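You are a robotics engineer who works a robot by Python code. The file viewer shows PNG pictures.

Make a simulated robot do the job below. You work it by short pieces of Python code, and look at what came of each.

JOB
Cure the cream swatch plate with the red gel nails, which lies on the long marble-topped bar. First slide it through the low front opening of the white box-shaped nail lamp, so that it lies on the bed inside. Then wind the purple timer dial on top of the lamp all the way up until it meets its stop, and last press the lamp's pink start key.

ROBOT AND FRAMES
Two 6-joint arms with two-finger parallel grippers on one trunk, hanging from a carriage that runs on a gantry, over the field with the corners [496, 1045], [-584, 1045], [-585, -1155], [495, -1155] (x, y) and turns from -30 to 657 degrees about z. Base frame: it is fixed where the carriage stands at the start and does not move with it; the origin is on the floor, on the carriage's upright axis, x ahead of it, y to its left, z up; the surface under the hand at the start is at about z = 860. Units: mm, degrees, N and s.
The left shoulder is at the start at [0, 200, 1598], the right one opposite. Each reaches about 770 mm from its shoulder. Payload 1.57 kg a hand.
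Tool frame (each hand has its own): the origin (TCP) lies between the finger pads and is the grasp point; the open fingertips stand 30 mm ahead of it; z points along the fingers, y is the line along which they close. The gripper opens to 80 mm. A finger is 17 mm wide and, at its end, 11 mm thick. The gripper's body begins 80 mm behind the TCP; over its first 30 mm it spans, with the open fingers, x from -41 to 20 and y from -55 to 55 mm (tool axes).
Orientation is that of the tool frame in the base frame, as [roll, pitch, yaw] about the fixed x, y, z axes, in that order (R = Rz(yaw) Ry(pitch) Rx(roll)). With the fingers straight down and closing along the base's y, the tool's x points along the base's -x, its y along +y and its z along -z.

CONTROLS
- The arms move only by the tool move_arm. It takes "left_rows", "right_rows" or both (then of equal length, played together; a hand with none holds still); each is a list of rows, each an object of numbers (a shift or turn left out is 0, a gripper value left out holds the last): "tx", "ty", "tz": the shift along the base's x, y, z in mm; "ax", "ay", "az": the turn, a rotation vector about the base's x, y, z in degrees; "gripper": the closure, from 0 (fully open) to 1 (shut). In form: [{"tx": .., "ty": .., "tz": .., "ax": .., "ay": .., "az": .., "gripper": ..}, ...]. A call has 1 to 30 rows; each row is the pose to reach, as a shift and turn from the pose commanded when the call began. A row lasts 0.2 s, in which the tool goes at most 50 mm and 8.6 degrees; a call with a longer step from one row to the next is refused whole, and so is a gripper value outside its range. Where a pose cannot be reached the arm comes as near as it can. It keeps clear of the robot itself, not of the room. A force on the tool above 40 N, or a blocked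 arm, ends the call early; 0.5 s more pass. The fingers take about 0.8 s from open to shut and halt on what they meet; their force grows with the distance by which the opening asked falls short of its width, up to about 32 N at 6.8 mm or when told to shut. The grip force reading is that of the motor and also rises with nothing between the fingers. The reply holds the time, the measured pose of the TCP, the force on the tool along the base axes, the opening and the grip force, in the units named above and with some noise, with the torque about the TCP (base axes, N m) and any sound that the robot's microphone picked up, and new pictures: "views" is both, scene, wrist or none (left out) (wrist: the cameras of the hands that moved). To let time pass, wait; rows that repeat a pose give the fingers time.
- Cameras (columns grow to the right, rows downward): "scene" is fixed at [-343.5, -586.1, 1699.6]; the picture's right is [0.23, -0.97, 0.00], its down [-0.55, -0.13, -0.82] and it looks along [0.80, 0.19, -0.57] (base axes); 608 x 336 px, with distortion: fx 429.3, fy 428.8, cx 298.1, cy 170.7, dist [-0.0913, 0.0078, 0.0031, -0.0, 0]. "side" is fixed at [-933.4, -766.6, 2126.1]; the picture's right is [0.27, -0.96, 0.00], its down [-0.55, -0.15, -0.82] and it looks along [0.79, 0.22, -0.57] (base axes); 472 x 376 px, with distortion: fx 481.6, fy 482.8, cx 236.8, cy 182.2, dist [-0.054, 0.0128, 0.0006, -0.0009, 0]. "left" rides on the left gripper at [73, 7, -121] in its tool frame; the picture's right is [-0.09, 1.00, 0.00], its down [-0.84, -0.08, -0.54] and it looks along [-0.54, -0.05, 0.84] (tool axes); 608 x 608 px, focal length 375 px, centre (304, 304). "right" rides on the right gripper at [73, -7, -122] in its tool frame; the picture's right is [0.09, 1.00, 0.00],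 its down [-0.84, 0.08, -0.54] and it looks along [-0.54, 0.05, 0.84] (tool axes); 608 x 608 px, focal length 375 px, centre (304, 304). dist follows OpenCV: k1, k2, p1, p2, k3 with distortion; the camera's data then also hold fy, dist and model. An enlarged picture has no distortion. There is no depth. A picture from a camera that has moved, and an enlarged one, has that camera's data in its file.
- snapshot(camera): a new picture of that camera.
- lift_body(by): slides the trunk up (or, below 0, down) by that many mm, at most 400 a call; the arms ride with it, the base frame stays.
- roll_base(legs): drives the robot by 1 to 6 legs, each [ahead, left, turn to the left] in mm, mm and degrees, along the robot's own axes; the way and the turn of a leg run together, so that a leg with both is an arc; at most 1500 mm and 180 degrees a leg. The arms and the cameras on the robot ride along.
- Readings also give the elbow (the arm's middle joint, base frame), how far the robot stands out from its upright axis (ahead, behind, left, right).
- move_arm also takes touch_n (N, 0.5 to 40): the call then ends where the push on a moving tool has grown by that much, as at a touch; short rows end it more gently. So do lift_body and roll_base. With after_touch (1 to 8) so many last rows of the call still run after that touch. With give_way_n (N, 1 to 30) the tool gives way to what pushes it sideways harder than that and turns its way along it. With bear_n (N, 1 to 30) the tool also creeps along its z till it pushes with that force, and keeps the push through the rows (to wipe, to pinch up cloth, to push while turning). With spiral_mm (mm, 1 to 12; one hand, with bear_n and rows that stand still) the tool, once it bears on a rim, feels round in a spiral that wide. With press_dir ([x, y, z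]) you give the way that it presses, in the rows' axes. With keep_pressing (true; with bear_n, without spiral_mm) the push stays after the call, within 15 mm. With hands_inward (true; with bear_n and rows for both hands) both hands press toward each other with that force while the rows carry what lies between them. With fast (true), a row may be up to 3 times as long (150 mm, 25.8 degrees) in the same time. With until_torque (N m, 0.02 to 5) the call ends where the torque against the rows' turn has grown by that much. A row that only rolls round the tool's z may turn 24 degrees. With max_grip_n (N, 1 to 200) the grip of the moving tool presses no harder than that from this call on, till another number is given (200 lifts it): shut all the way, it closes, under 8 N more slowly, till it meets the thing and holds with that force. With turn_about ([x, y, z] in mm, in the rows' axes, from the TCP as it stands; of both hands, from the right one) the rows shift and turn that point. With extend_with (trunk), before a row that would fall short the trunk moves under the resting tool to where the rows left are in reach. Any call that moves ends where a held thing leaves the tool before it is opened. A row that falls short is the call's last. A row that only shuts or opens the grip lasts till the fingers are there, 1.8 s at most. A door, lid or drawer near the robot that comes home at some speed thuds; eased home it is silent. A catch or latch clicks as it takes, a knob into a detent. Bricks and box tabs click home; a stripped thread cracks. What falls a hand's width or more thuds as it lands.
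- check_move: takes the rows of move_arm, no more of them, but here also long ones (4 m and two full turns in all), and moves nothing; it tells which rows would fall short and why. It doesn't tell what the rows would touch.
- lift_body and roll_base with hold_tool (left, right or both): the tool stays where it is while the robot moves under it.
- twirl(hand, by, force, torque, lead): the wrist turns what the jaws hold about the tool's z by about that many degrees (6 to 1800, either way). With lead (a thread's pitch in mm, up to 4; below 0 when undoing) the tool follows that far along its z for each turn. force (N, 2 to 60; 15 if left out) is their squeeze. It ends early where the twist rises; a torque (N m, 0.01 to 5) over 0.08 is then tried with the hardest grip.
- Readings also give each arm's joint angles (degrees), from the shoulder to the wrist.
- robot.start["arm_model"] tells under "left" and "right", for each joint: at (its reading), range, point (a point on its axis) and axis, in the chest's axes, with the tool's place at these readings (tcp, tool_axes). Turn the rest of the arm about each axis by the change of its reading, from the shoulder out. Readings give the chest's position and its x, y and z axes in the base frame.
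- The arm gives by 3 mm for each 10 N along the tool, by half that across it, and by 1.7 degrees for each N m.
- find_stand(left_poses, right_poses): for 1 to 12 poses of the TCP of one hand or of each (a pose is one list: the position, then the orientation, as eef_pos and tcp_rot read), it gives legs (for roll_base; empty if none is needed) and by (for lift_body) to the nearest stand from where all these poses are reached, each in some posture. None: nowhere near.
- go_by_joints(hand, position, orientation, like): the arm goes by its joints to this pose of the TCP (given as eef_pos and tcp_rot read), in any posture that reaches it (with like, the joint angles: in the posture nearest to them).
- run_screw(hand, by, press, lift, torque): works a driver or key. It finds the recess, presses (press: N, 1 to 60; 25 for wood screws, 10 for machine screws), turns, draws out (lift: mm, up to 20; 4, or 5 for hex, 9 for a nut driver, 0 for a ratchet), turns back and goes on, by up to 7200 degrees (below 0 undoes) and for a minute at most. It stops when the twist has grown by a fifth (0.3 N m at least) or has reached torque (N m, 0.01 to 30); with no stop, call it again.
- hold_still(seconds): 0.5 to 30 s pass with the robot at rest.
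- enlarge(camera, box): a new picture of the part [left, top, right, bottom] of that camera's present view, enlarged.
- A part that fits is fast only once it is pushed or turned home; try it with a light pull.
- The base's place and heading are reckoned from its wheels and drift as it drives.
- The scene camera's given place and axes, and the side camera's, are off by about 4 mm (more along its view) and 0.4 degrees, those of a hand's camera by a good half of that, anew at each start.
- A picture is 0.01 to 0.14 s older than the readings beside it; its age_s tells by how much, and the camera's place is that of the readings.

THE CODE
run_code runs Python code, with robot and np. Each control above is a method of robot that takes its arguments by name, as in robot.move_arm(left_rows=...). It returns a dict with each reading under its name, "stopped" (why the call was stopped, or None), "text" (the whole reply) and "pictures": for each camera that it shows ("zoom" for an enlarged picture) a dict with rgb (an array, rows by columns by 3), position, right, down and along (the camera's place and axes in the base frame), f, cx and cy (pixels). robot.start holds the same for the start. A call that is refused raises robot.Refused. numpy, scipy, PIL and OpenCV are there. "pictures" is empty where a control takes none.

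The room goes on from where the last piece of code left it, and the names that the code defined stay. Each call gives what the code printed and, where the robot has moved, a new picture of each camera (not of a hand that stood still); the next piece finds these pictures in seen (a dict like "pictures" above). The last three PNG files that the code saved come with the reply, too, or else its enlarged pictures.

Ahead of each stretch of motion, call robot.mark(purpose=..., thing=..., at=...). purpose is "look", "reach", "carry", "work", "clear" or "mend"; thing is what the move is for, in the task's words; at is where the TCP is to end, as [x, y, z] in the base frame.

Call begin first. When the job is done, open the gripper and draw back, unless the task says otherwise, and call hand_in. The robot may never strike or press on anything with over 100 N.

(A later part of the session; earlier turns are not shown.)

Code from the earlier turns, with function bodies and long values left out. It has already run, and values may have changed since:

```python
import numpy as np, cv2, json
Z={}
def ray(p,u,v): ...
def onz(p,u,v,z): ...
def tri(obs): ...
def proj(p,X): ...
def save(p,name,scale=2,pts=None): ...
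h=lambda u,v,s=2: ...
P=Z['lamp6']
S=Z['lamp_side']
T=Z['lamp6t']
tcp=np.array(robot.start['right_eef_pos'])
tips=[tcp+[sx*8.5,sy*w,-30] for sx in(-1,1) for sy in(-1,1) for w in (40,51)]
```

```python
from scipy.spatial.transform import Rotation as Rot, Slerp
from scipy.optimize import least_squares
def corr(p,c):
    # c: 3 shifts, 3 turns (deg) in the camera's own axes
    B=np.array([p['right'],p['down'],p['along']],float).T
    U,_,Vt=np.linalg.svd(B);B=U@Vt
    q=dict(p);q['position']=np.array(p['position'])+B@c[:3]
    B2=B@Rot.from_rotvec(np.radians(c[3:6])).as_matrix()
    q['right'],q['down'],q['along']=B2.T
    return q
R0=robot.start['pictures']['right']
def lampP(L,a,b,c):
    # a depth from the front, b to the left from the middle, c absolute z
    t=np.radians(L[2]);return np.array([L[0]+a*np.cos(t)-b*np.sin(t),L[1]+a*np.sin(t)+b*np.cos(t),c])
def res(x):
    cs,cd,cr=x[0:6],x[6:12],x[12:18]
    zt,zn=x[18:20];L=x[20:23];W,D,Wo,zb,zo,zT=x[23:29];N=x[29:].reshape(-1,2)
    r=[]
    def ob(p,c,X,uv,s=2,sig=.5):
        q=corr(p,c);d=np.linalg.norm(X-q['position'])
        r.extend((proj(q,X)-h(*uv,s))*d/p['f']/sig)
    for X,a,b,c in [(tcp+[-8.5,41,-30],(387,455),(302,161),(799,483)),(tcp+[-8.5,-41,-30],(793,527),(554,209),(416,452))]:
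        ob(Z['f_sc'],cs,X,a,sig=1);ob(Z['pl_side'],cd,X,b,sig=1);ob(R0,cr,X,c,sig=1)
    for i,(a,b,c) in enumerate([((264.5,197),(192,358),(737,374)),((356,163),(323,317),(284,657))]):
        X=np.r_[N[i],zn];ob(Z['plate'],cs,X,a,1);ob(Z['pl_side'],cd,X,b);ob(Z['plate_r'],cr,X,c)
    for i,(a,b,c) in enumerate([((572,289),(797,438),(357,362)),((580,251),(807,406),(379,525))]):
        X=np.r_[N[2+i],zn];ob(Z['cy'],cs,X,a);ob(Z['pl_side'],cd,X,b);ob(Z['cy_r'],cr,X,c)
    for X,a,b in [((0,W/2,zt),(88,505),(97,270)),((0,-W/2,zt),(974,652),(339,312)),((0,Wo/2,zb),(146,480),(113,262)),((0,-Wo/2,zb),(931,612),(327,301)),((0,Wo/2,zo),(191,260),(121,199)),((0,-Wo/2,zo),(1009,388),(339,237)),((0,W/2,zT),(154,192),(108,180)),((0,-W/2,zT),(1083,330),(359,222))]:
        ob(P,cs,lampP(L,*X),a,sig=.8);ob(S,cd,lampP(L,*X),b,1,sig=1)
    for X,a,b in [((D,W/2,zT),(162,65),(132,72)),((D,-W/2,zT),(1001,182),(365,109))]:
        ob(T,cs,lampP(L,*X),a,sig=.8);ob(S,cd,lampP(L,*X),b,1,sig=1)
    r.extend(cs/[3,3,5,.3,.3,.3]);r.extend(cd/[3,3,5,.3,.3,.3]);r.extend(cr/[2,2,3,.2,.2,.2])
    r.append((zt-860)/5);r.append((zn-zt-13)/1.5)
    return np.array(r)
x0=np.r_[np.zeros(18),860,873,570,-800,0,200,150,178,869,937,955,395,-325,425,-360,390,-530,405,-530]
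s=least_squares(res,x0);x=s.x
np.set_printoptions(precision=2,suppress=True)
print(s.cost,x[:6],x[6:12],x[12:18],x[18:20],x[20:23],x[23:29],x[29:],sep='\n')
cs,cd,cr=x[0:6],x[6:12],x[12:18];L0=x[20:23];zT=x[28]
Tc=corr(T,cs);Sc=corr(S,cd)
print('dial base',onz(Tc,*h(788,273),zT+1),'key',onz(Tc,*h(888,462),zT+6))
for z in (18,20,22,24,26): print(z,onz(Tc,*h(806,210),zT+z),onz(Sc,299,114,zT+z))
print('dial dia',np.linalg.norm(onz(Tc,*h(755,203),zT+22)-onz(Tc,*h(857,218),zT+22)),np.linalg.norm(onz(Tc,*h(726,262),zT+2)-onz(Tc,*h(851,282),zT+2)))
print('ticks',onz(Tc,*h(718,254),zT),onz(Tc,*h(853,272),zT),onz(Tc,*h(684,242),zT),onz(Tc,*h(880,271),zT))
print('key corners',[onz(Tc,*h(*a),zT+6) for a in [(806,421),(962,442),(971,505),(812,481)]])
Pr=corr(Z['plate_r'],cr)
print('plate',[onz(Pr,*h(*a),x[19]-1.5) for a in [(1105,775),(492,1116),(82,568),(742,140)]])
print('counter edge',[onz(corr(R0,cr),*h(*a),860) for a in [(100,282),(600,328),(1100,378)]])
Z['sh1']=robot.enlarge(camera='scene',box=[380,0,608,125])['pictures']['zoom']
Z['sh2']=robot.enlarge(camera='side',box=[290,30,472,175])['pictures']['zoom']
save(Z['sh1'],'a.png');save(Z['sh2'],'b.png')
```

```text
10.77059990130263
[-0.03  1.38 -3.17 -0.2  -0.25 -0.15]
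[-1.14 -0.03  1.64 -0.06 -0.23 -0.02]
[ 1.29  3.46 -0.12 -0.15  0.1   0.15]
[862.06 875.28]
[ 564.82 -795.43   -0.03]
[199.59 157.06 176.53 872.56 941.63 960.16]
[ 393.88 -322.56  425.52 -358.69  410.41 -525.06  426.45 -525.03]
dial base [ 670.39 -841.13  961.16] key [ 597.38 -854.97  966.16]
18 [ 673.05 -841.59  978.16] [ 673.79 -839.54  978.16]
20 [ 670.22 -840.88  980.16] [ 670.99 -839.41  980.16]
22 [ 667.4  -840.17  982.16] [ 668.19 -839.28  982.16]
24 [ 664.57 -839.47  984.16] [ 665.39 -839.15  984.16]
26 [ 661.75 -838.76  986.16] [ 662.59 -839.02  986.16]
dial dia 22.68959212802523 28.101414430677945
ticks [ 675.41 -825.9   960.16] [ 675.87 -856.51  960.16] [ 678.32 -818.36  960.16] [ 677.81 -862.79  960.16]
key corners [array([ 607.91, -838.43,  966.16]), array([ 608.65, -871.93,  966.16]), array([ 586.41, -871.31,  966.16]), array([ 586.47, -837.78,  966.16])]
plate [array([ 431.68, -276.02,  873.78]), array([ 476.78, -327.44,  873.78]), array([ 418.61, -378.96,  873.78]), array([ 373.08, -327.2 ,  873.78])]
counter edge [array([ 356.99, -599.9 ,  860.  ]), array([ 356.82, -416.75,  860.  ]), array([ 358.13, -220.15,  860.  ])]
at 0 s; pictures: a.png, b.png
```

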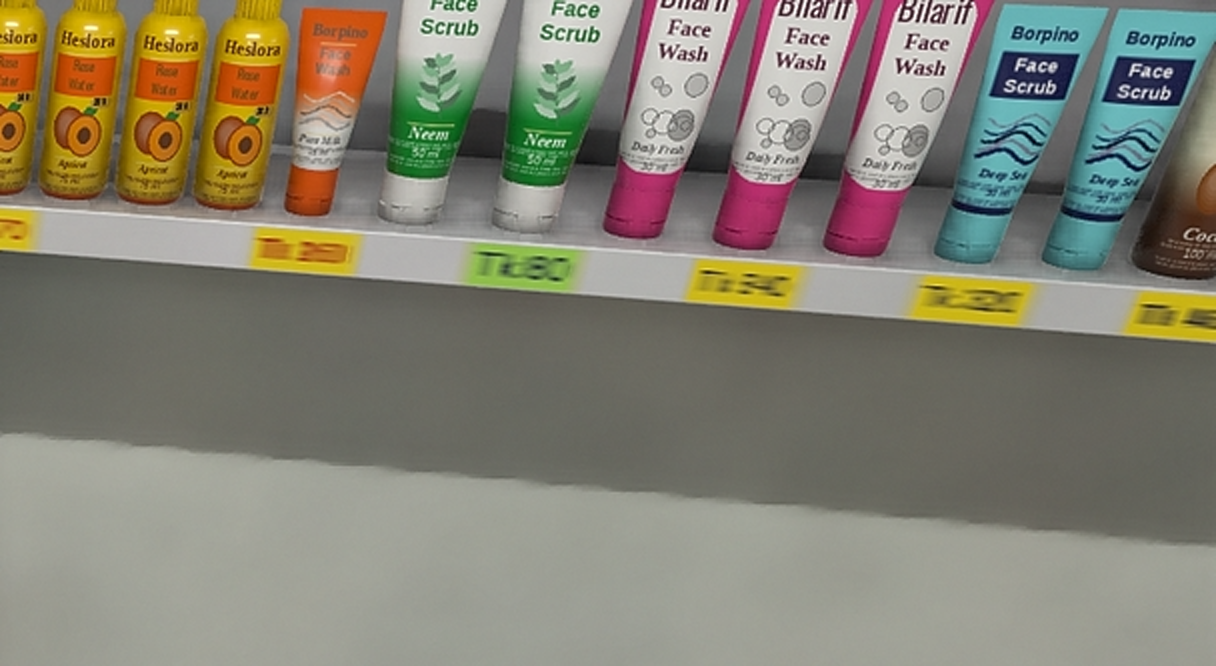

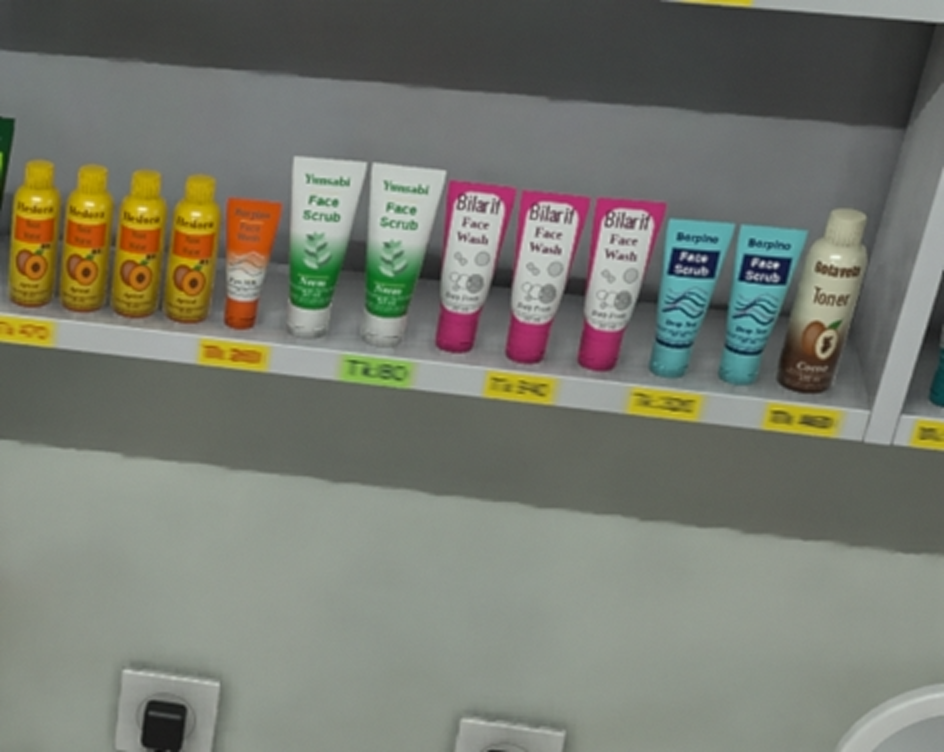

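```python
for a,b in [((520,288),(376,385)),((743,306),(519,401)),((302,272),(232,368))]:
    print('shelf',tri([(corr(Z['sh1'],cs),*h(*a)),(corr(Z['sh2'],cd),*h(*b))]))
AM=robot.start['arm_model']['right']
def fk(q,pts=False):
    R=np.eye(3);t=np.zeros(3);ps=[]
    for i in range(7):
        p=np.array(AM['point'][i]);ps.append(R@p+t)
        if i==2: continue
        a=np.array(AM['axis'][i]);Ri=Rot.from_rotvec(a/np.linalg.norm(a)*np.radians(q[i]-AM['at'][i])).as_matrix()
        t=t+R@(p-Ri@p);R=R@Ri
    X=R@AM['tcp']+t;M=R@np.array(AM['tool_axes']).T
    return (X,M,ps) if pts else (X,M)
Rz=lambda a:Rot.from_euler('z',a,degrees=True).as_matrix()
def ik(X,M,chest,phi,q0):
    Xc=Rz(-phi)@(np.array(X)-chest);Mc=Rz(-phi)@M
    def f(q):
        a,b=fk(q);return np.r_[a-Xc,200*Rot.from_matrix(b@Mc.T).as_rotvec(),1e-3*(q-q0)]
    s=least_squares(f,q0);return s.x,np.linalg.norm(s.fun[:6])
def ori(head,th):
    t=np.radians(th);z=np.array([np.cos(t),0,-np.sin(t)]);y=np.array([0,1.,0]);return Rz(head)@np.array([np.cross(y,z),y,z]).T
def tcp_of(corner,M): return np.array(corner,float)-M@[8.5,0,30]
pc=np.array([425.0,-327.4,862]);hd=41.3;u=np.array([np.cos(np.radians(hd)),np.sin(np.radians(hd)),0])
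th=34
MA=ori(hd,th);MB=ori(0,th)
gA=tcp_of(pc-13*u+[0,0,1.5],MA)
gB=tcp_of([620,-795.4,877],MB)
np.set_printoptions(precision=1,suppress=True)
for Sx,Sy,phi,zc in [(70,-660,45,1400),(70,-650,48,1390),(50,-650,48,1380)]:
    c=np.array([Sx,Sy,1598.6])+Rz(phi)@[0,199.6,0];c2=np.r_[c[:2],zc]
    q=np.array(AM['at']);X,M=fk(q)
    print('stand',c,phi,'tcp',Rz(phi)@X+c,'left',Rz(phi)@[420,200,-565]+c)
    pre=gA-30*u+[0,0,40]
    for n,X,M,cc in [('hi',pre+[0,0,c[2]-zc],MA,c),('pre',pre,MA,c2),('g',gA,MA,c2),('lift',gA+[0,0,45],MA,c2),('mid',[425,-570,925],ori(20,th),c2),('preB',gB+[-150,0,20],MB,c2),('preB',gB+[-120,0,0],MB,c2),('B',gB+[-50,0,0],MB,c2),('B',gB,MB,c2)]:
        q,e=ik(X,M,cc,phi,q);print(n,np.array(X),q,round(e,1))
```

```text
shelf (array([ 688.35, -772.55, 1380.5 ]), [0.0, 0.0])
shelf (array([ 686.4 , -869.34, 1381.06]), [0.7, 0.7])
shelf (array([ 687.79, -672.99, 1380.84]), [0.4, 0.4])
stand [ -71.1 -518.9 1598.6] 45 tcp [ 477.7 -555.9 1033.4] left [  84.4  -80.5 1033.6]
hi [ 377.6 -369.1 1125.9] [ -0.1  61.7   0.  -64.7   3.6  59.    0.2] 0.0
pre [ 377.6 -369.1  927.3] [ -0.1  61.7   0.  -64.7   3.6  59.    0.2] 0.0
g [ 400.1 -349.3  887.3] [  0.4  54.3   0.  -45.8   3.8  47.6  -0.7] 0.0
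lift [ 400.1 -349.3  932.3] [  0.4  63.5   0.  -60.    3.5  52.5  -0.3] 0.0
mid [ 425 -570  925] [ 36.7  58.2   0.  -73.3 -10.3  70.8  -3.2] 0.0
preB [ 449.9 -795.4  920.8] [ 80.   60.5   0.  -63.1 -34.1  58.1  -1.7] 0.0
preB [ 479.9 -795.4  900.8] [ 76.2  57.1   0.  -51.8 -33.3  51.5   3.6] 0.0
B [ 549.9 -795.4  900.8] [ 69.8  55.9   0.  -34.8 -34.8  37.5  14.4] 0.0
B [ 599.9 -795.4  900.8] [ 66.5  51.    0.  -14.7 -46.5  24.8  31.3] 0.0
stand [ -78.3 -516.4 1598.6] 48 tcp [ 471.7 -524.7 1033.4] left [  54.1  -70.5 1033.6]
hi [ 377.6 -369.1 1135.9] [  4.7  63.3   0.  -68.7   1.9  61.4   0.2] 0.0
pre [ 377.6 -369.1  927.3] [  4.7  63.3   0.  -68.7   1.9  61.4   0.2] 0.0
g [ 400.1 -349.3  887.3] [  4.9  56.4   0.  -50.9   1.9  50.5  -0.2] 0.0
lift [ 400.1 -349.3  932.3] [  4.9  65.3   0.  -64.2   1.8  54.9  -0. ] 0.0
mid [ 425 -570  925] [ 42.9  59.9  -0.  -76.2 -12.9  71.9  -4.4] 0.0
preB [ 449.9 -795.4  920.8] [ 85.   62.6  -0.  -64.7 -36.1  57.7  -1.5] 0.0
preB [ 479.9 -795.4  900.8] [ 81.1  59.2  -0.  -53.7 -35.3  51.5   3.8] 0.0
B [ 549.9 -795.4  900.8] [ 74.4  58.   -0.  -37.1 -36.7  38.   14.9] 0.0
B [ 599.9 -795.4  900.8] [ 71.   53.6  -0.  -18.2 -47.4  26.1  31. ] 0.0
stand [ -98.3 -516.4 1598.6] 48 tcp [ 451.7 -524.7 1033.4] left [  34.1  -70.5 1033.6]
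hi [ 377.6 -369.1 1145.9] [  7.9  65.8   0.  -68.6  -1.2  58.8  -0.1] 0.0
pre [ 377.6 -369.1  927.3] [  7.9  65.8   0.  -68.6  -1.2  58.8  -0.1] 0.0
g [ 400.1 -349.3  887.3] [  7.8  58.5   0.  -50.6  -1.2  48.1   0.2] 0.0
lift [ 400.1 -349.3  932.3] [  7.8  67.5   0.  -63.6  -1.1  52.1   0.1] 0.0
mid [ 425 -570  925] [ 43.4  63.    0.  -75.9 -13.7  68.4  -3.6] 0.0
preB [ 449.9 -795.4  920.8] [ 82.3  64.9   0.  -64.2 -34.6  55.4   0.5] 0.0
preB [ 479.9 -795.4  900.8] [ 78.9  61.3   0.  -52.8 -34.4  48.8   5.8] 0.0
B [ 549.9 -795.4  900.8] [ 72.9  59.3   0.  -34.5 -37.9  34.7  18.1] 0.0
B [ 599.9 -795.4  900.8] [ 69.8  53.4   0.  -12.6 -54.8  22.2  40.1] 0.0
at 0 s; pictures: none, as the robot has not moved
```

```python
lo=np.array([r[0] for r in AM['range']])-1e-3;hi=np.array([r[1] for r in AM['range']])+1e-3
def ik(X,M,chest,phi,q0):
    Xc=Rz(-phi)@(np.array(X)-chest);Mc=Rz(-phi)@M;q0=np.clip(q0,lo+1e-4,hi-1e-4)
    def f(q):
        a,b=fk(q);return np.r_[a-Xc,200*Rot.from_matrix(b@Mc.T).as_rotvec(),1e-3*(q-q0)]
    s=least_squares(f,q0,bounds=(lo,hi));return s.x,np.linalg.norm(s.fun[:6])
for Sx,Sy,phi,zc in [(70,-660,45,1420),(70,-660,45,1400),(60,-640,50,1400),(50,-650,48,1380)]:
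    c=np.array([Sx,Sy,1598.6])+Rz(phi)@[0,199.6,0];c2=np.r_[c[:2],zc]
    q=np.array(AM['at']);X,M=fk(q)
    print('stand',c,phi,'tcp',Rz(phi)@X+c,'left',Rz(phi)@[420,200,-565]+c)
    pre=gA-30*u+[0,0,40]
    for n,X,M,cc in [('hi',pre+[0,0,c[2]-zc],MA,c),('g',gA,MA,c2),('lift',gA+[0,0,45],MA,c2),('mid',[425,-570,925],ori(20,th),c2),('preB',gB+[-150,0,20],MB,c2),('preB',gB+[-120,0,0],MB,c2),('B',gB+[-50,0,0],MB,c2),('B',gB,MB,c2)]:
        q,e=ik(X,M,cc,phi,q);print(n,np.array(X),q,round(e,1),'elbow',Rz(phi)@fk(q,1)[2][3]+cc)
```

```text
stand [ -71.1 -518.9 1598.6] 45 tcp [ 477.7 -555.9 1033.4] left [  84.4  -80.5 1033.6]
hi [ 377.6 -369.1 1105.9] [-2.  25.7 -0.   2.   9.8 44.  -5.4] 86.9 elbow [ 180.1 -541.8 1340.3]
g [ 400.1 -349.3  887.3] [-0.3 29.6 -0.   2.   8.  31.4 -5. ] 46.4 elbow [ 195.7 -532.8 1173.3]
lift [ 400.1 -349.3  932.3] [-1.2 30.1  0.   2.   9.7 37.  -6.2] 78.9 elbow [ 195.2 -529.5 1174.8]
mid [ 425 -570  925] [ 43.9  18.6  -0.    2.  -26.3  56.9  10.7] 100.8 elbow [ 198.1 -657.6 1143.6]
preB [ 449.9 -795.4  920.8] [ 89.1  29.1  -0.    2.  -68.6  53.   35.2] 77.2 elbow [ 196.8 -782.9 1171.7]
preB [ 479.9 -795.4  900.8] [ 82.   30.9  -0.    2.  -62.7  43.7  35.4] 55.1 elbow [ 217.1 -770.7 1177.2]
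B [ 549.9 -795.4  900.8] [ 71.8  37.7  -0.    2.  -60.1  29.1  41.9] 26.6 elbow [ 259.2 -755.3 1201. ]
B [ 599.9 -795.4  900.8] [ 66.6  41.9  -0.    3.  -63.4  19.9  49.5] 0.0 elbow [ 281.2 -743.3 1216.8]
stand [ -71.1 -518.9 1598.6] 45 tcp [ 477.7 -555.9 1033.4] left [  84.4  -80.5 1033.6]
hi [ 377.6 -369.1 1125.9] [   8.5   26.1    0.     2.   164.   -46.7 -169.1] 103.2 elbow [ 201.3 -562.6 1341.5]
g [ 400.1 -349.3  887.3] [   6.7   30.3    0.     2.   164.   -33.3 -167.4] 64.2 elbow [ 212.4 -547.4 1155.3]
lift [ 400.1 -349.3  932.3] [   7.3   30.7   -0.     2.   164.   -39.2 -167.8] 95.1 elbow [ 215.1 -547.7 1156.7]
mid [ 425 -570  925] [  43.    20.2    0.     2.   154.2  -55.  -168.7] 115.7 elbow [ 205.8 -655.3 1127.3]
preB [ 449.9 -795.4  920.8] [  90.    30.5    0.     2.   109.   -55.  -142.5] 90.1 elbow [ 199.  -788.9 1155.9]
preB [ 479.9 -795.4  900.8] [  83.6   31.9   -0.     2.   114.1  -46.8 -142.3] 68.5 elbow [ 217.4 -777.5 1160.7]
B [ 549.9 -795.4  900.8] [  72.9   38.9   -0.     2.   116.3  -31.4 -135.1] 40.2 elbow [ 261.  -761.2 1185.2]
B [ 599.9 -795.4  900.8] [  67.2   43.6   -0.     2.   114.   -21.5 -128.2] 13.0 elbow [ 285.6 -748.1 1203.6]
stand [ -92.9 -511.7 1598.6] 50 tcp [ 457.1 -500.8 1033.4] left [  23.9  -61.4 1033.6]
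hi [ 377.6 -369.1 1125.9] [  16.3   25.2    0.     2.   164.   -48.4 -170.5] 103.5 elbow [ 192.5 -551.4 1338.9]
g [ 400.1 -349.3  887.3] [  14.4   29.3    0.     2.   164.   -35.2 -168.9] 64.6 elbow [ 204.2 -536.7 1152.3]
lift [ 400.1 -349.3  932.3] [  15.    29.7    0.     2.   164.   -41.2 -169.2] 95.9 elbow [ 206.7 -537.2 1153.6]
mid [ 425 -570  925] [  56.9   22.     0.     2.   140.7  -55.  -162.1] 112.5 elbow [ 203.6 -657.4 1131.8]
preB [ 449.9 -795.4  920.8] [  96.6   33.3    0.     2.   103.8  -54.  -137.7] 81.5 elbow [ 193.4 -781.1 1165.2]
preB [ 479.9 -795.4  900.8] [  89.8   34.5    0.     2.   109.1  -44.7 -137.5] 59.6 elbow [ 213.1 -767.5 1169.5]
B [ 549.9 -795.4  900.8] [  79.4   40.9    0.     2.   110.4  -29.9 -129.9] 29.8 elbow [ 254.8 -749.6 1193. ]
B [ 599.9 -795.4  900.8] [  73.8   45.1    0.     2.   107.8  -20.8 -122.8] 1.8 elbow [ 277.8 -736.1 1209.8]
stand [ -98.3 -516.4 1598.6] 48 tcp [ 451.7 -524.7 1033.4] left [  34.1  -70.5 1033.6]
hi [ 377.6 -369.1 1145.9] [  13.8   27.5   -0.     2.   164.   -47.7 -169.9] 112.2 elbow [ 190.  -554.7 1345.4]
g [ 400.1 -349.3  887.3] [  12.    31.6   -0.     2.   164.   -34.  -168.3] 72.7 elbow [ 201.2 -539.9 1139.5]
lift [ 400.1 -349.3  932.3] [  12.5   32.1    0.     2.   164.   -39.8 -168.6] 103.6 elbow [ 204.2 -539.9 1141.4]
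mid [ 425 -570  925] [  52.4   23.8   -0.     2.   142.7  -55.  -161.7] 123.4 elbow [ 202.1 -661.6 1116.3]
preB [ 449.9 -795.4  920.8] [  92.8   34.7   -0.     2.   103.9  -55.  -135.9] 93.7 elbow [ 192.  -790.9 1150.2]
preB [ 479.9 -795.4  900.8] [  86.3   36.    -0.     2.   108.8  -45.6 -135.7] 71.5 elbow [ 210.9 -776.8 1154.5]
B [ 549.9 -795.4  900.8] [  76.    42.6    0.     2.   108.8  -29.8 -126.8] 40.3 elbow [ 253.  -757.6 1179.9]
B [ 599.9 -795.4  900.8] [  70.4   46.9    0.     2.   104.8  -20.2 -118.5] 11.0 elbow [ 275.7 -742.9 1197.6]
at 0 s; pictures: none, as the robot has not moved
```

```python
def rotm(rpy): return Rot.from_euler('xyz',rpy,degrees=True).as_matrix()
def rpy(M): return [float(a) for a in Rot.from_matrix(M).as_euler('xyz',degrees=True)]
def mkrows(X0,M0,poses,grip=None):
    rows=[]
    for i,(X,M) in enumerate(poses):
        d=np.array(X)-X0;a=Rot.from_matrix(M@M0.T).as_rotvec(degrees=True)
        r=dict(zip(['tx','ty','tz','ax','ay','az'],[float(v) for v in np.r_[d,a]]))
        if grip is not None:
            g=grip[i] if hasattr(grip,'__len__') else grip
            if g is not None: r['gripper']=float(g)
        rows.append(r)
    return rows
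def ease(n,k=.5):
    t=np.arange(1,n+1)/n;return (1-k)*t+k*(3*t*t-2*t**3)
def line(X0,M0,X1,M1,n,k=.5):
    rv=Rot.from_matrix(M1@M0.T).as_rotvec()
    return [(np.array(X0)+(np.array(X1)-X0)*t,Rot.from_rotvec(rv*t).as_matrix()@M0) for t in ease(n,k)]
for Sx,Sy,phi,zc in [(70,-660,45,1400),(70,-640,50,1380),(70,-650,48,1360)]:
    c=np.array([Sx,Sy,1598.6])+Rz(phi)@[0,199.6,0];c2=np.r_[c[:2],zc]
    q=np.array(AM['at']);X,M=fk(q)
    print('stand',c,phi,'tcp',Rz(phi)@X+c,'left',Rz(phi)@[420,200,-565]+c)
    q=np.array([0,5,0,75,0,-25,0.])
    pre=gA-30*u+[0,0,40]
    for n,X,M,cc in [('hi',pre+[0,0,c[2]-zc],MA,c),('g',gA,MA,c2),('lift',gA+[0,0,45],MA,c2),('mid',[425,-570,925],ori(20,th),c2),('preB',gB+[-150,0,20],MB,c2),('preB',gB+[-120,0,0],MB,c2),('B',gB+[-50,0,0],MB,c2),('B',gB,MB,c2)]:
        q,e=ik(X,M,cc,phi,q);print(n,np.array(X),q,round(e,1),'elbow',Rz(phi)@fk(q,1)[2][3]+cc)
    X1=Rz(-phi)@(pre+[0,0,c[2]-zc]-c)+[0,0,1598.6];M1=Rz(-phi)@MA
    M0=rotm(robot.start['right_tcp_rot'])
    print(robot.check_move(right_rows=mkrows(tcp,M0,line(tcp,M0,X1,M1,10)))['text'])
print(robot.find_stand(right_poses=[list(map(float,gA))+rpy(MA),list(map(float,gB))+rpy(MB),list(map(float,gB+[-130,0,0]))+rpy(MB)]))
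```

```text
stand [ -71.1 -518.9 1598.6] 45 tcp [ 477.7 -555.9 1033.4] left [  84.4  -80.5 1033.6]
hi [ 377.6 -369.1 1125.9] [ -0.1  -5.7   0.   93.5  -5.9 -32.    7.1] 0.0 elbow [  72.3 -657.6 1293.9]
g [ 400.1 -349.3  887.3] [  0.4   2.3   0.   74.6  -7.7 -21.2   9. ] 0.0 elbow [ 102.3 -628.  1098.7]
lift [ 400.1 -349.3  932.3] [  0.4  -0.1   0.   88.8  -5.1 -32.8   6.2] 0.0 elbow [  93.3 -636.9 1097.1]
mid [ 425 -570  925] [ 36.7 -15.9   0.  102.1  18.4 -32.1 -22.3] 0.0 elbow [  19.7 -667.3 1099.6]
preB [ 449.9 -795.4  920.8] [ 80.   -5.6   0.   91.9  42.8 -44.4 -54.8] 0.0 elbow [  73.  -662.  1095.3]
preB [ 479.9 -795.4  900.8] [ 76.2   0.2   0.   80.6  44.4 -37.9 -56.4] 0.0 elbow [  99.5 -677.8 1097.3]
B [ 549.9 -795.4  900.8] [ 69.8  13.2   0.   63.6  43.  -30.6 -53.2] 0.0 elbow [ 162.5 -702.6 1112.8]
B [ 599.9 -795.4  900.8] [ 66.5  25.6   0.   43.5  50.7 -23.1 -60.8] 0.0 elbow [ 220.  -719.  1141.5]
right hand would fall short: row 1, 2, 3, 4, 5, 6, 7, 8, 9, 10 (row 1: joint 3 at its end (1 is at the shoulder); short by 12.0 mm and 3.0 degrees; another posture of the arm reaches the last pose; with extend_with the robot looks for a place from which the rows are in reach)
stand [ -82.9 -511.7 1598.6] 50 tcp [ 467.1 -500.8 1033.4] left [  33.9  -61.4 1033.6]
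hi [ 377.6 -369.1 1145.9] [  8.6  -8.8   0.  101.4  -0.2 -36.6   0.2] 0.0 elbow [  60.2 -648.6 1294.2]
g [ 400.1 -349.3  887.3] [  8.6  -1.7  -0.   84.3  -0.2 -26.6   0.3] 0.0 elbow [  88.3 -623.8 1076.3]
lift [ 400.1 -349.3  932.3] [  8.6  -3.2  -0.   97.   -0.2 -37.8   0.2] 0.0 elbow [  82.4 -629.  1075.8]
mid [ 425 -570  925] [ 48.  -16.9  -0.  107.8  24.1 -38.8 -29.6] 0.0 elbow [  14.2 -641.9 1080.5]
preB [ 449.9 -795.4  920.8] [ 88.8  -4.   -0.   95.1  42.3 -50.5 -54.2] 0.0 elbow [  79.7 -647.7 1075.6]
preB [ 479.9 -795.4  900.8] [ 84.8   1.3  -0.   84.3  43.1 -43.8 -55.3] 0.0 elbow [ 103.1 -662.9 1078. ]
B [ 549.9 -795.4  900.8] [ 77.9  13.7  -0.   68.   40.9 -36.3 -51.4] 0.0 elbow [ 162.1 -688.7 1093.7]
B [ 599.9 -795.4  900.8] [ 74.3  25.   -0.   50.   44.7 -29.  -55.1] 0.0 elbow [ 214.4 -705.2 1119.7]
right hand would fall short: row 1, 2, 3, 4, 5, 6, 7, 8, 9, 10 (row 1: joint 3 at its end (1 is at the shoulder); short by 11.0 mm and 3.0 degrees; another posture of the arm reaches the last pose; with extend_with the robot looks for a place from which the rows are in reach)
stand [ -78.3 -516.4 1598.6] 48 tcp [ 471.7 -524.7 1033.4] left [  54.1  -70.5 1033.6]
hi [ 377.6 -369.1 1165.9] [  4.7  -7.7   0.  105.2  -2.5 -41.6   3. ] 0.0 elbow [  64.6 -655.  1294. ]
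g [ 400.1 -349.3  887.3] [  4.9  -1.3   0.   88.8  -2.8 -31.6   3.4] 0.0 elbow [  89.4 -631.8 1056.5]
lift [ 400.1 -349.3  932.3] [  4.9  -2.   -0.  100.6  -2.2 -42.6   2.6] 0.0 elbow [  86.5 -634.5 1056.2]
mid [ 425 -570  925] [ 42.8 -17.1  -0.  112.8  18.5 -42.1 -22.3] 0.0 elbow [  13.4 -655.  1060.7]
preB [ 449.9 -795.4  920.8] [ 84.9  -5.4  -0.  101.4  38.5 -53.1 -48.4] 0.0 elbow [  73.7 -652.7 1055.4]
preB [ 479.9 -795.4  900.8] [ 81.1  -0.5  -0.   91.2  38.5 -46.6 -48.7] 0.0 elbow [  96.  -666.8 1056.9]
B [ 549.9 -795.4  900.8] [ 74.4  11.7  -0.   75.9  34.9 -40.  -43.6] 0.0 elbow [ 154.2 -691.6 1070.2]
B [ 599.9 -795.4  900.8] [ 70.9  22.   -0.   60.2  35.7 -33.6 -44.2] 0.0 elbow [ 203.1 -706.3 1091.8]
right hand would fall short: row 1, 2, 3, 4, 5, 6, 7, 8, 9, 10 (row 1: joint 3 at its end (1 is at the shoulder); short by 12.0 mm and 3.0 degrees; another posture of the arm reaches the last pose; with extend_with the robot looks for a place from which the rows are in reach)
{'stopped': None, 'text': 'legs: [[300.0, -450.0, 0.0]]\nby: -200.0', 'legs': [[300.0, -450.0, 0.0]], 'by': -200.0, 'pictures': {}}
at 0 s; pictures: scene, side
```

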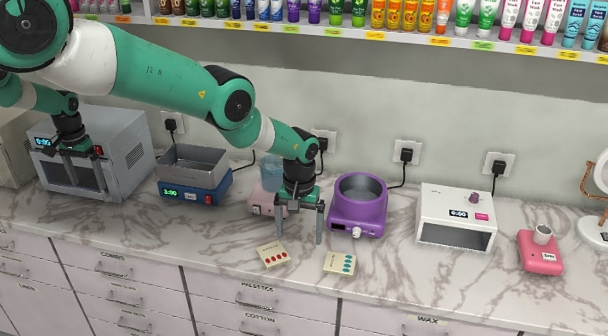

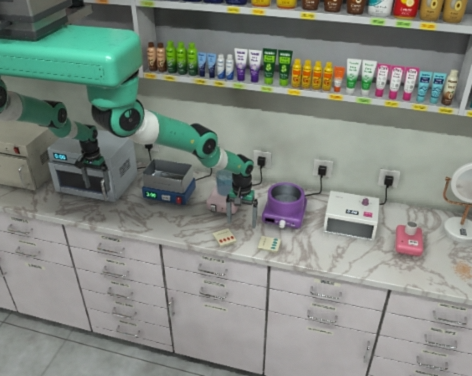

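```python
def leg_to(st,xy,phi):
    x,y,hh=st['robot x, y, heading'];d=phi-hh
    D=(Rz(-hh-d/2)@np.r_[xy[0]-x,xy[1]-y,0])[:2]/np.sinc(d/360)
    return [float(D[0]),float(D[1]),float(d)]
c=np.array([70,-645,0])+Rz(50)@[0,199.6,0]
leg=leg_to(robot.start,c,50);print(leg)
end=Rz(50)@[362,-414,1034]+c
robot.mark(purpose='reach',thing='cream swatch plate with the red gel nails',at=[float(a) for a in end])
st=robot.roll_base(legs=[leg]);print(st['text'])
```

```text
[-305.3030673597421, -444.6762565691817, 49.8]
time: 3.2
left_eef_pos: [34.4, -70.2, 1032.3]
left_tcp_rot: [180.0, -0.1, -130.2]
left_wrist_force: [-0.2, -0.6, 0.1]
left_wrist_torque: [0.0, 0.02, 0.05]
left_gripper_width: 79.9
left_gripper_force: 0.1
left_joint angles: [0.0, 48.0, 0.0, 6.9, 0.0, -55.0, 0.0]
left_elbow: [-80.7, -201.8, 1420.2]
right_eef_pos: [466.4, -510.1, 1034.0]
right_tcp_rot: [180.0, 0.1, -130.2]
right_wrist_force: [0.1, -0.1, 0.7]
right_wrist_torque: [0.0, 0.0, 0.01]
right_gripper_width: 80.0
right_gripper_force: 0.1
right_joint angles: [30.7, 47.9, 0.0, 7.1, 0.0, -55.0, -30.7]
right_elbow: [298.9, -569.9, 1420.1]
trunk travel left (down, up): [-598.0, 38.0]
robot x, y, heading: [-85.5, -520.9, 49.6]
stands out: [462.0, 94.0, 263.0, 469.0]
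chest position: [-84.2, -519.9, 1599.4]
chest axes: [[0.6452, 0.764, 0.0], [-0.764, 0.6452, 0.0], [0.0, 0.0, 1.0]]
at 3 s; pictures: scene, right, left, side
```

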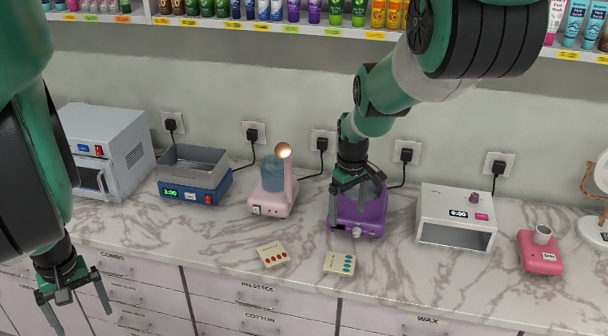

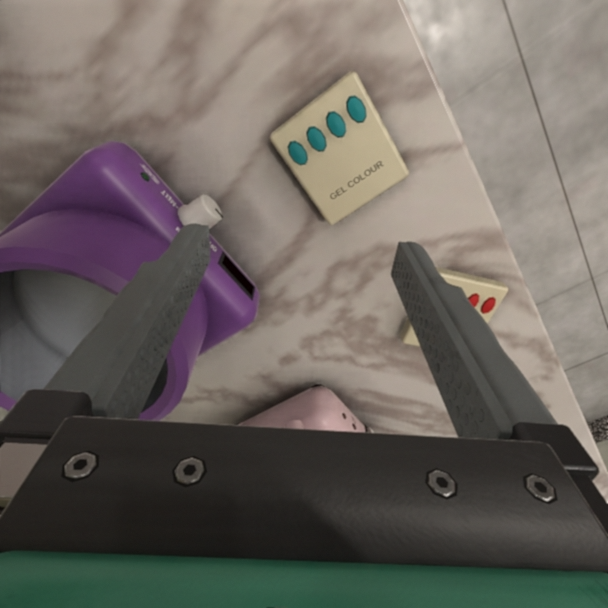

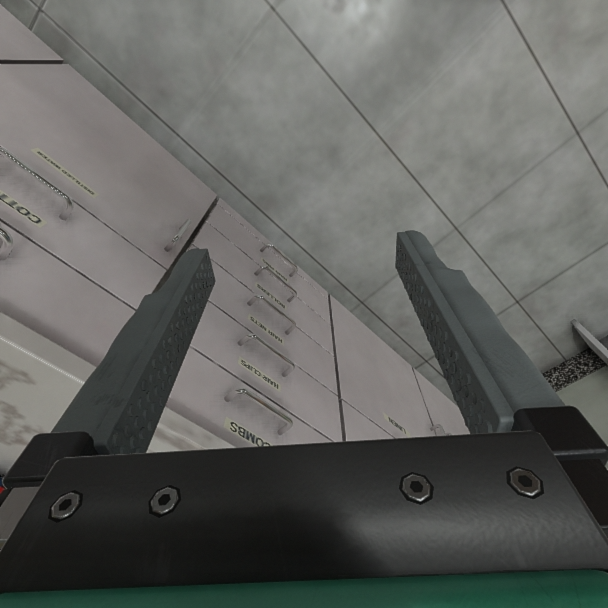

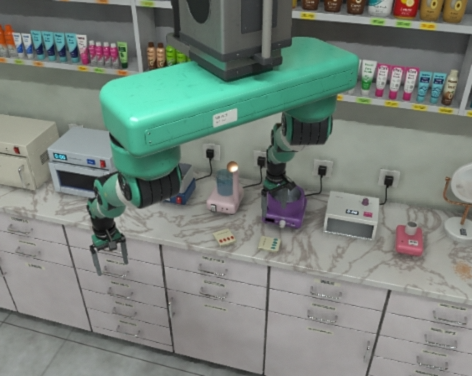

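```python
R1=seen['right']
def blobs(p,kind,amin=30):
    im=p['rgb'].astype(int);r,g,b=im[...,0],im[...,1],im[...,2]
    m=((r>1.7*g)&(r>1.7*b)&(r>60)) if kind=='red' else ((g>1.6*r)&(b>1.6*r)&(abs(g-b)<20)&(g>60))
    n,lab,stt,cen=cv2.connectedComponentsWithStats(m.astype(np.uint8))
    return [(cen[i],stt[i,4]) for i in range(1,n) if stt[i,4]>=amin]
for nm,p in(('R0',R0),('R1',R1)):
    for kind in('red','cy'):
        for cen,a in blobs(p,kind):
            if a<600: print(nm,kind,cen,a,onz(corr(p,cr),*cen,875.3))
print('nozzle',tri([(corr(seen['scene'],cs),283.5,150),(corr(seen['side'],cd),233,168)]))
q0=np.array(st['right_joint angles']);ch=np.array(st['chest position']);phi=49.8
pre=gA-30*u+[0,0,40]
q1,e=ik(pre+[0,0,203],MA,ch,phi,np.array([0,5,0,75,0,-25,0.]));print(q1,e)
poses=[]
for t in ease(12):
    X,M=fk(q0+(q1-q0)*t);X=Rz(phi)@X+ch;M=Rz(phi)@M;poses.append((X,M));print(X,X+M@[0,0,30])
print(robot.check_move(right_rows=mkrows(np.array(st['right_eef_pos']),rotm(st['right_tcp_rot']),poses))['text'])
Z['p1']=robot.enlarge(camera='right',box=[395,250,520,375])['pictures']['zoom']
Z['c1']=robot.enlarge(camera='right',box=[255,62,425,232])['pictures']['zoom']
```

```text
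R0 red [414.3 227.6] 215 [ 393.5 -323.3  875.3]
R0 red [395.4 237.6] 169 [ 403.  -336.2  875.3]
R0 red [379.  249.8] 195 [ 414.6 -347.2  875.3]
R0 red [362.1 260.2] 186 [ 425.  -359.2  875.3]
R0 red [601.3 412.9] 210 [585.4 -65.5 875.3]
R0 cy [155.6 226.3] 188 [ 410.3 -525.4  875.3]
R0 cy [158.  245.1] 171 [ 426.2 -525.5  875.3]
R1 red [473.7 299.3] 90 [ 401.9 -333.4  875.3]
R1 red [487.8 305. ] 144 [ 393.7 -320.3  875.3]
R1 cy [355.8 108.8] 314 [ 410.8 -524.1  875.3]
R1 cy [335.5 123.9] 297 [ 426.8 -524.1  875.3]
R1 cy [316.  138.5] 275 [ 442.9 -524.1  875.3]
R1 cy [297.3 152.5] 260 [ 459.  -524.1  875.3]
nozzle (array([ 367.3, -380.6, 1238.5]), [0.9, 0.9])
[  7.   -7.    0.   95.7  -2.3 -32.7   2.7] 1.1815884295550657e-05
[ 469.4 -500.5 1027.6] [ 470.8 -500.1  997.6]
[ 472.8 -486.6 1020.9] [ 476.1 -485.3  991.1]
[ 474.6 -470.1 1015.8] [ 480.1 -467.8  986.4]
[ 473.6 -452.2 1013.8] [ 481.4 -448.6  985. ]
[ 469.  -434.1 1016.2] [ 479.2 -429.   988.4]
[ 460.7 -417.  1023.7] [ 473.  -410.2  997.2]
[ 449.  -402.  1036.4] [ 463.1 -393.2 1011.4]
[ 434.6 -389.8 1053.4] [ 450.3 -379.1 1030.2]
[ 418.7 -380.6 1073.4] [ 435.7 -368.1 1052. ]
[ 403.  -374.5 1094.4] [ 420.8 -360.4 1074.8]
[ 388.8 -370.9 1114.2] [ 407.1 -355.4 1096.2]
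[ 377.6 -369.1 1130.3] [ 396.3 -352.6 1113.5]
right hand would fall short: row 4, 5, 6, 7, 8, 9, 10, 11, 12 (row 4: joint 3 at its end (1 is at the shoulder); short by 9.0 mm and 3.0 degrees; another posture of the arm reaches the last pose; with extend_with the robot looks for a place from which the rows are in reach)
at 3 s; pictures: scene, side, 022_zoom.png, 023_zoom.png
```

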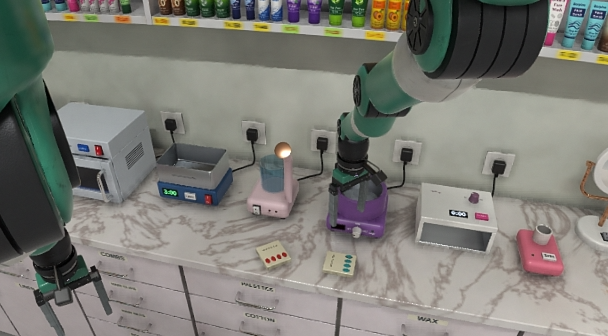

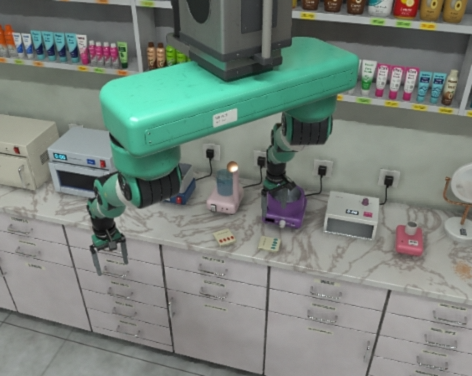

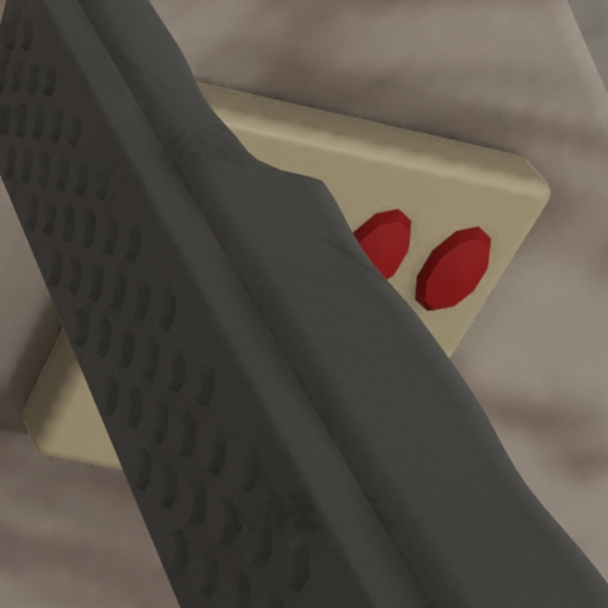

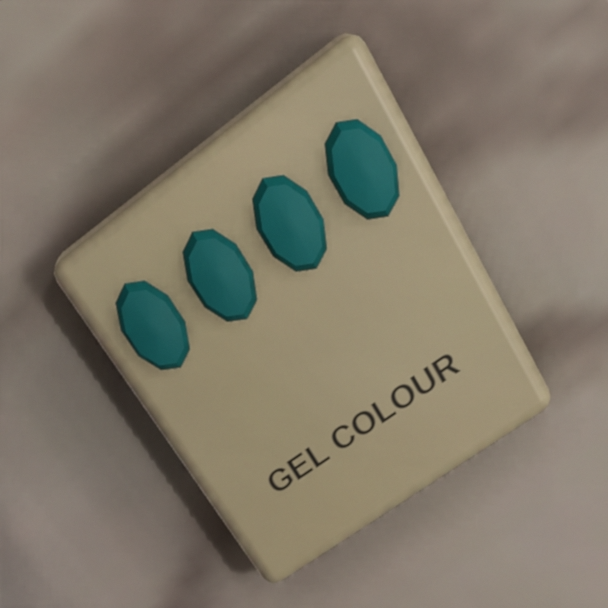

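```python
Z['st']=robot.enlarge(camera='scene',box=[225,130,325,230])['pictures']['zoom']
save(Z['st'],'a.png')
o,d=ray(corr(seen['scene'],cs),283.5,150)
for xx in (450,500,550,600): print(o+d*(xx-o[0])/d[0])
print('steamer front foot',onz(corr(seen['scene'],cs),268,219,862), 'neck foot',onz(corr(seen['scene'],cs),288,195,930))
```

```text
[ 450.  -355.8 1185. ]
[ 500.  -341.3 1152.7]
[ 550.  -326.8 1120.4]
[ 600.  -312.3 1088. ]
steamer front foot [ 566.1 -269.5  862. ] neck foot [ 607.6 -320.6  930. ]
at 3 s; pictures: a.png
```

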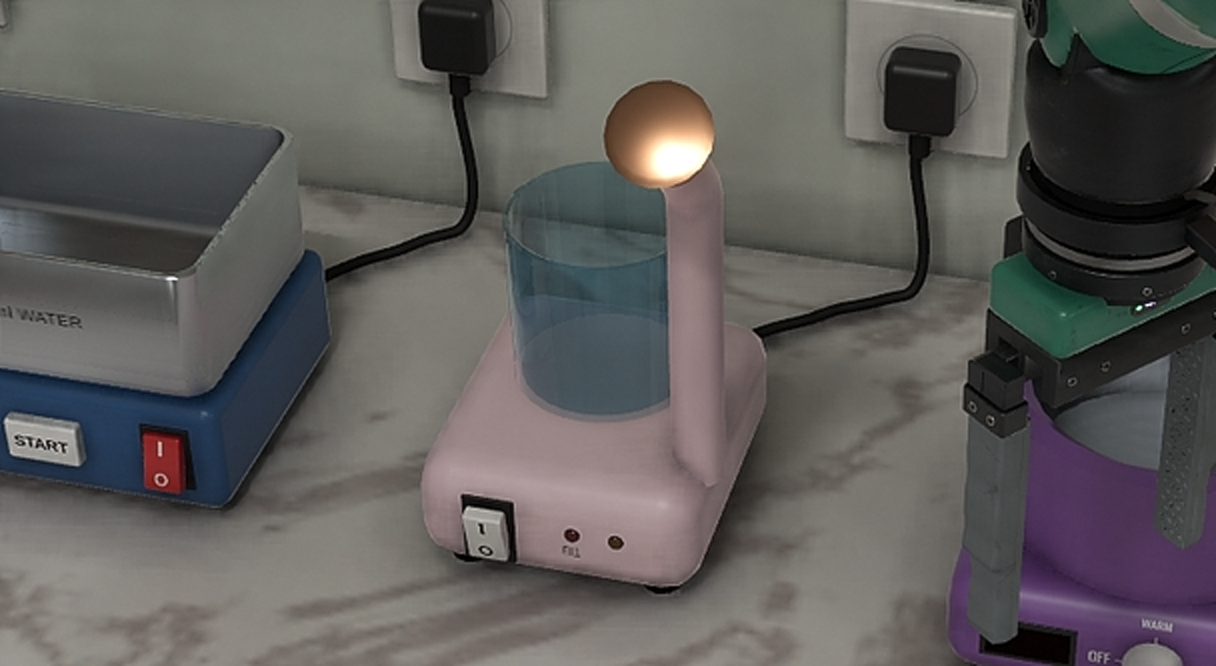

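```python
fl=lambda X:[round(float(a),2) for a in X]
pc=np.array([425.2,-325.3,862]);gA=tcp_of(pc-13*u+[0,0,1.5],MA);pre=gA-30*u+[0,0,45]
robot.mark(purpose='reach',thing='cream swatch plate with the red gel nails',at=fl(pre))
st=robot.go_by_joints(hand='right',position=fl(pre+[0,0,200]),orientation=rpy(MA),like=fl(q1));print(st['text'])
if st['stopped'] is None and np.linalg.norm(np.array(st['right_eef_pos'])-pre-[0,0,200])<5:
    R2=robot.snapshot(camera='right')['pictures']['right']
    st=robot.lift_body(by=-200);print(st['text'])
```

```text
time: 6.1
left_eef_pos: [34.3, -70.6, 1032.4]
left_tcp_rot: [180.0, -0.1, -130.2]
left_wrist_force: [0.0, 0.3, 0.7]
left_wrist_torque: [0.02, 0.02, 0.0]
left_gripper_width: 79.9
left_gripper_force: 0.1
left_joint angles: [0.0, 48.0, 0.0, 6.9, 0.0, -55.0, 0.0]
left_elbow: [-76.3, -205.5, 1421.6]
right_eef_pos: [377.5, -368.0, 1133.5]
right_tcp_rot: [-179.9, 56.0, -138.7]
right_wrist_force: [0.0, -1.0, -0.6]
right_wrist_torque: [-0.01, -0.01, 0.0]
right_gripper_width: 80.0
right_gripper_force: 0.1
right_joint angles: [6.7, -6.8, 0.0, 96.3, -2.8, -33.6, 3.3]
right_elbow: [65.7, -650.5, 1293.0]
trunk travel left (down, up): [-598.0, 38.0]
robot x, y, heading: [-85.5, -521.4, 49.6]
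stands out: [462.0, 94.0, 263.0, 310.0]
chest position: [-84.2, -520.4, 1599.4]
chest axes: [[0.645, 0.7642, 0.0], [-0.7642, 0.645, 0.0], [0.0, 0.0, 1.0]]
time: 8.8
left_eef_pos: [34.7, -68.6, 834.5]
left_tcp_rot: [-179.9, -0.1, -130.1]
left_wrist_force: [-0.6, -0.2, -0.8]
left_wrist_torque: [0.01, 0.0, 0.05]
left_gripper_width: 79.9
left_gripper_force: 0.1
left_joint angles: [0.0, 48.2, 0.0, 6.7, 0.0, -54.9, 0.0]
left_elbow: [-77.9, -203.7, 1220.6]
right_eef_pos: [377.2, -367.0, 933.6]
right_tcp_rot: [-179.8, 56.0, -138.7]
right_wrist_force: [-0.1, -0.5, 0.1]
right_wrist_torque: [0.02, -0.02, 0.02]
right_gripper_width: 80.0
right_gripper_force: 0.0
right_joint angles: [6.8, -6.8, 0.0, 96.8, -2.7, -34.0, 3.1]
right_elbow: [68.1, -648.4, 1091.8]
trunk travel left (down, up): [-398.0, 238.0]
robot x, y, heading: [-85.5, -521.4, 49.6]
stands out: [462.0, 94.0, 263.0, 310.0]
chest position: [-84.6, -519.8, 1397.2]
chest axes: [[0.645, 0.7642, 0.0], [-0.7642, 0.645, 0.0], [0.0, 0.0, 1.0]]
at 9 s; pictures: scene, right, left, side
```

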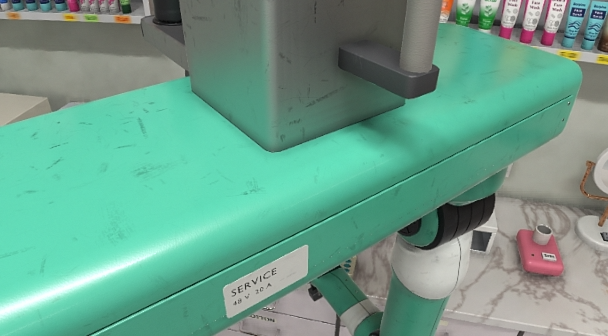

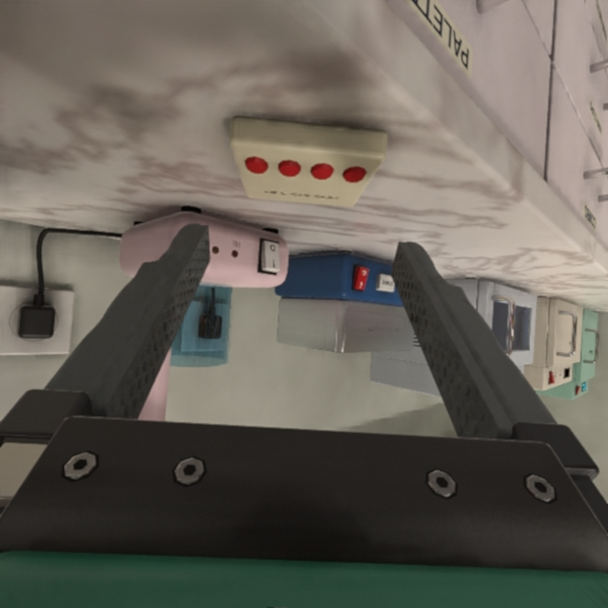

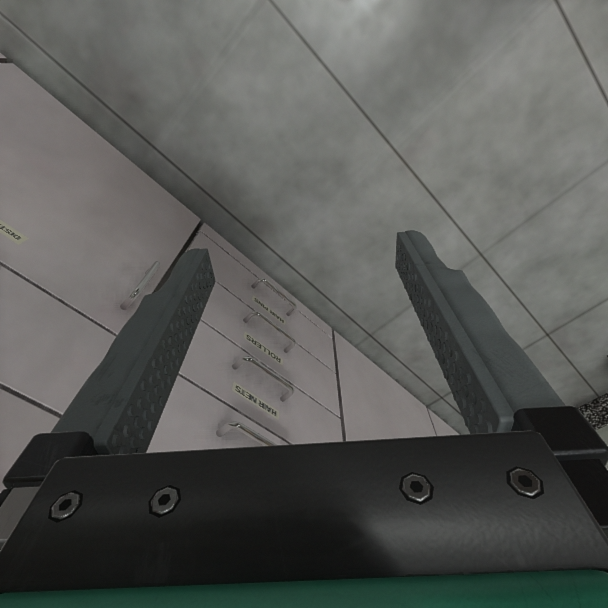

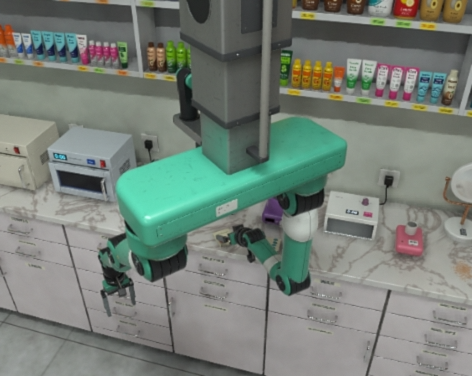

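```python
R3=seen['right']
Z['p3']=robot.enlarge(camera='right',box=[170,60,450,340])['pictures']['zoom']
Z['p3b']=robot.enlarge(camera='right',box=[220,75,400,255])['pictures']['zoom']
bl=sorted([c for c,a in blobs(Z['p3b'],'red',1200)],key=lambda c:c[0]);print(bl)
b0=sorted([c for c,a in blobs(Z['plate_r'],'red',1200)],key=lambda c:c[0]);print(b0)
for a,b in zip(bl,b0): print(tri([(corr(Z['p3b'],cr),*a),(corr(Z['plate_r'],cr),*b)]))
v=np.array([-u[1],u[0],0])
X=np.array(st['right_eef_pos']);M=rotm(st['right_tcp_rot'])
pts=[pc+a*38.7*u+b*34.3*v+[0,0,z] for a in(-1,1) for b in(-1,1) for z in(0,12)]
save(corr(Z['p3b'],cr),'a.png',pts=pts)
save(corr(Z['p3'],cr),'b.png',pts=pts+[X+M@[a*8.5,b*40,30] for a in(-1,1) for b in(-1,1)])
```

```text
[array([122.9, 303.8]), array([234.2, 314.4]), array([344.3, 324.8]), array([453.3, 335. ])]
[array([141.2, 327.8]), array([214.2, 282.3]), array([285.4, 229.5]), array([367.7, 186.8])]
(array([ 424.5, -358.2,  875.7]), [1.0, 1.0])
(array([ 413.8, -346.2,  875.8]), [1.0, 1.0])
(array([ 401.9, -335.6,  876.5]), [1.0, 1.0])
(array([ 392.6, -322.4,  875.8]), [1.1, 1.1])
at 9 s; pictures: a.png, b.png
```

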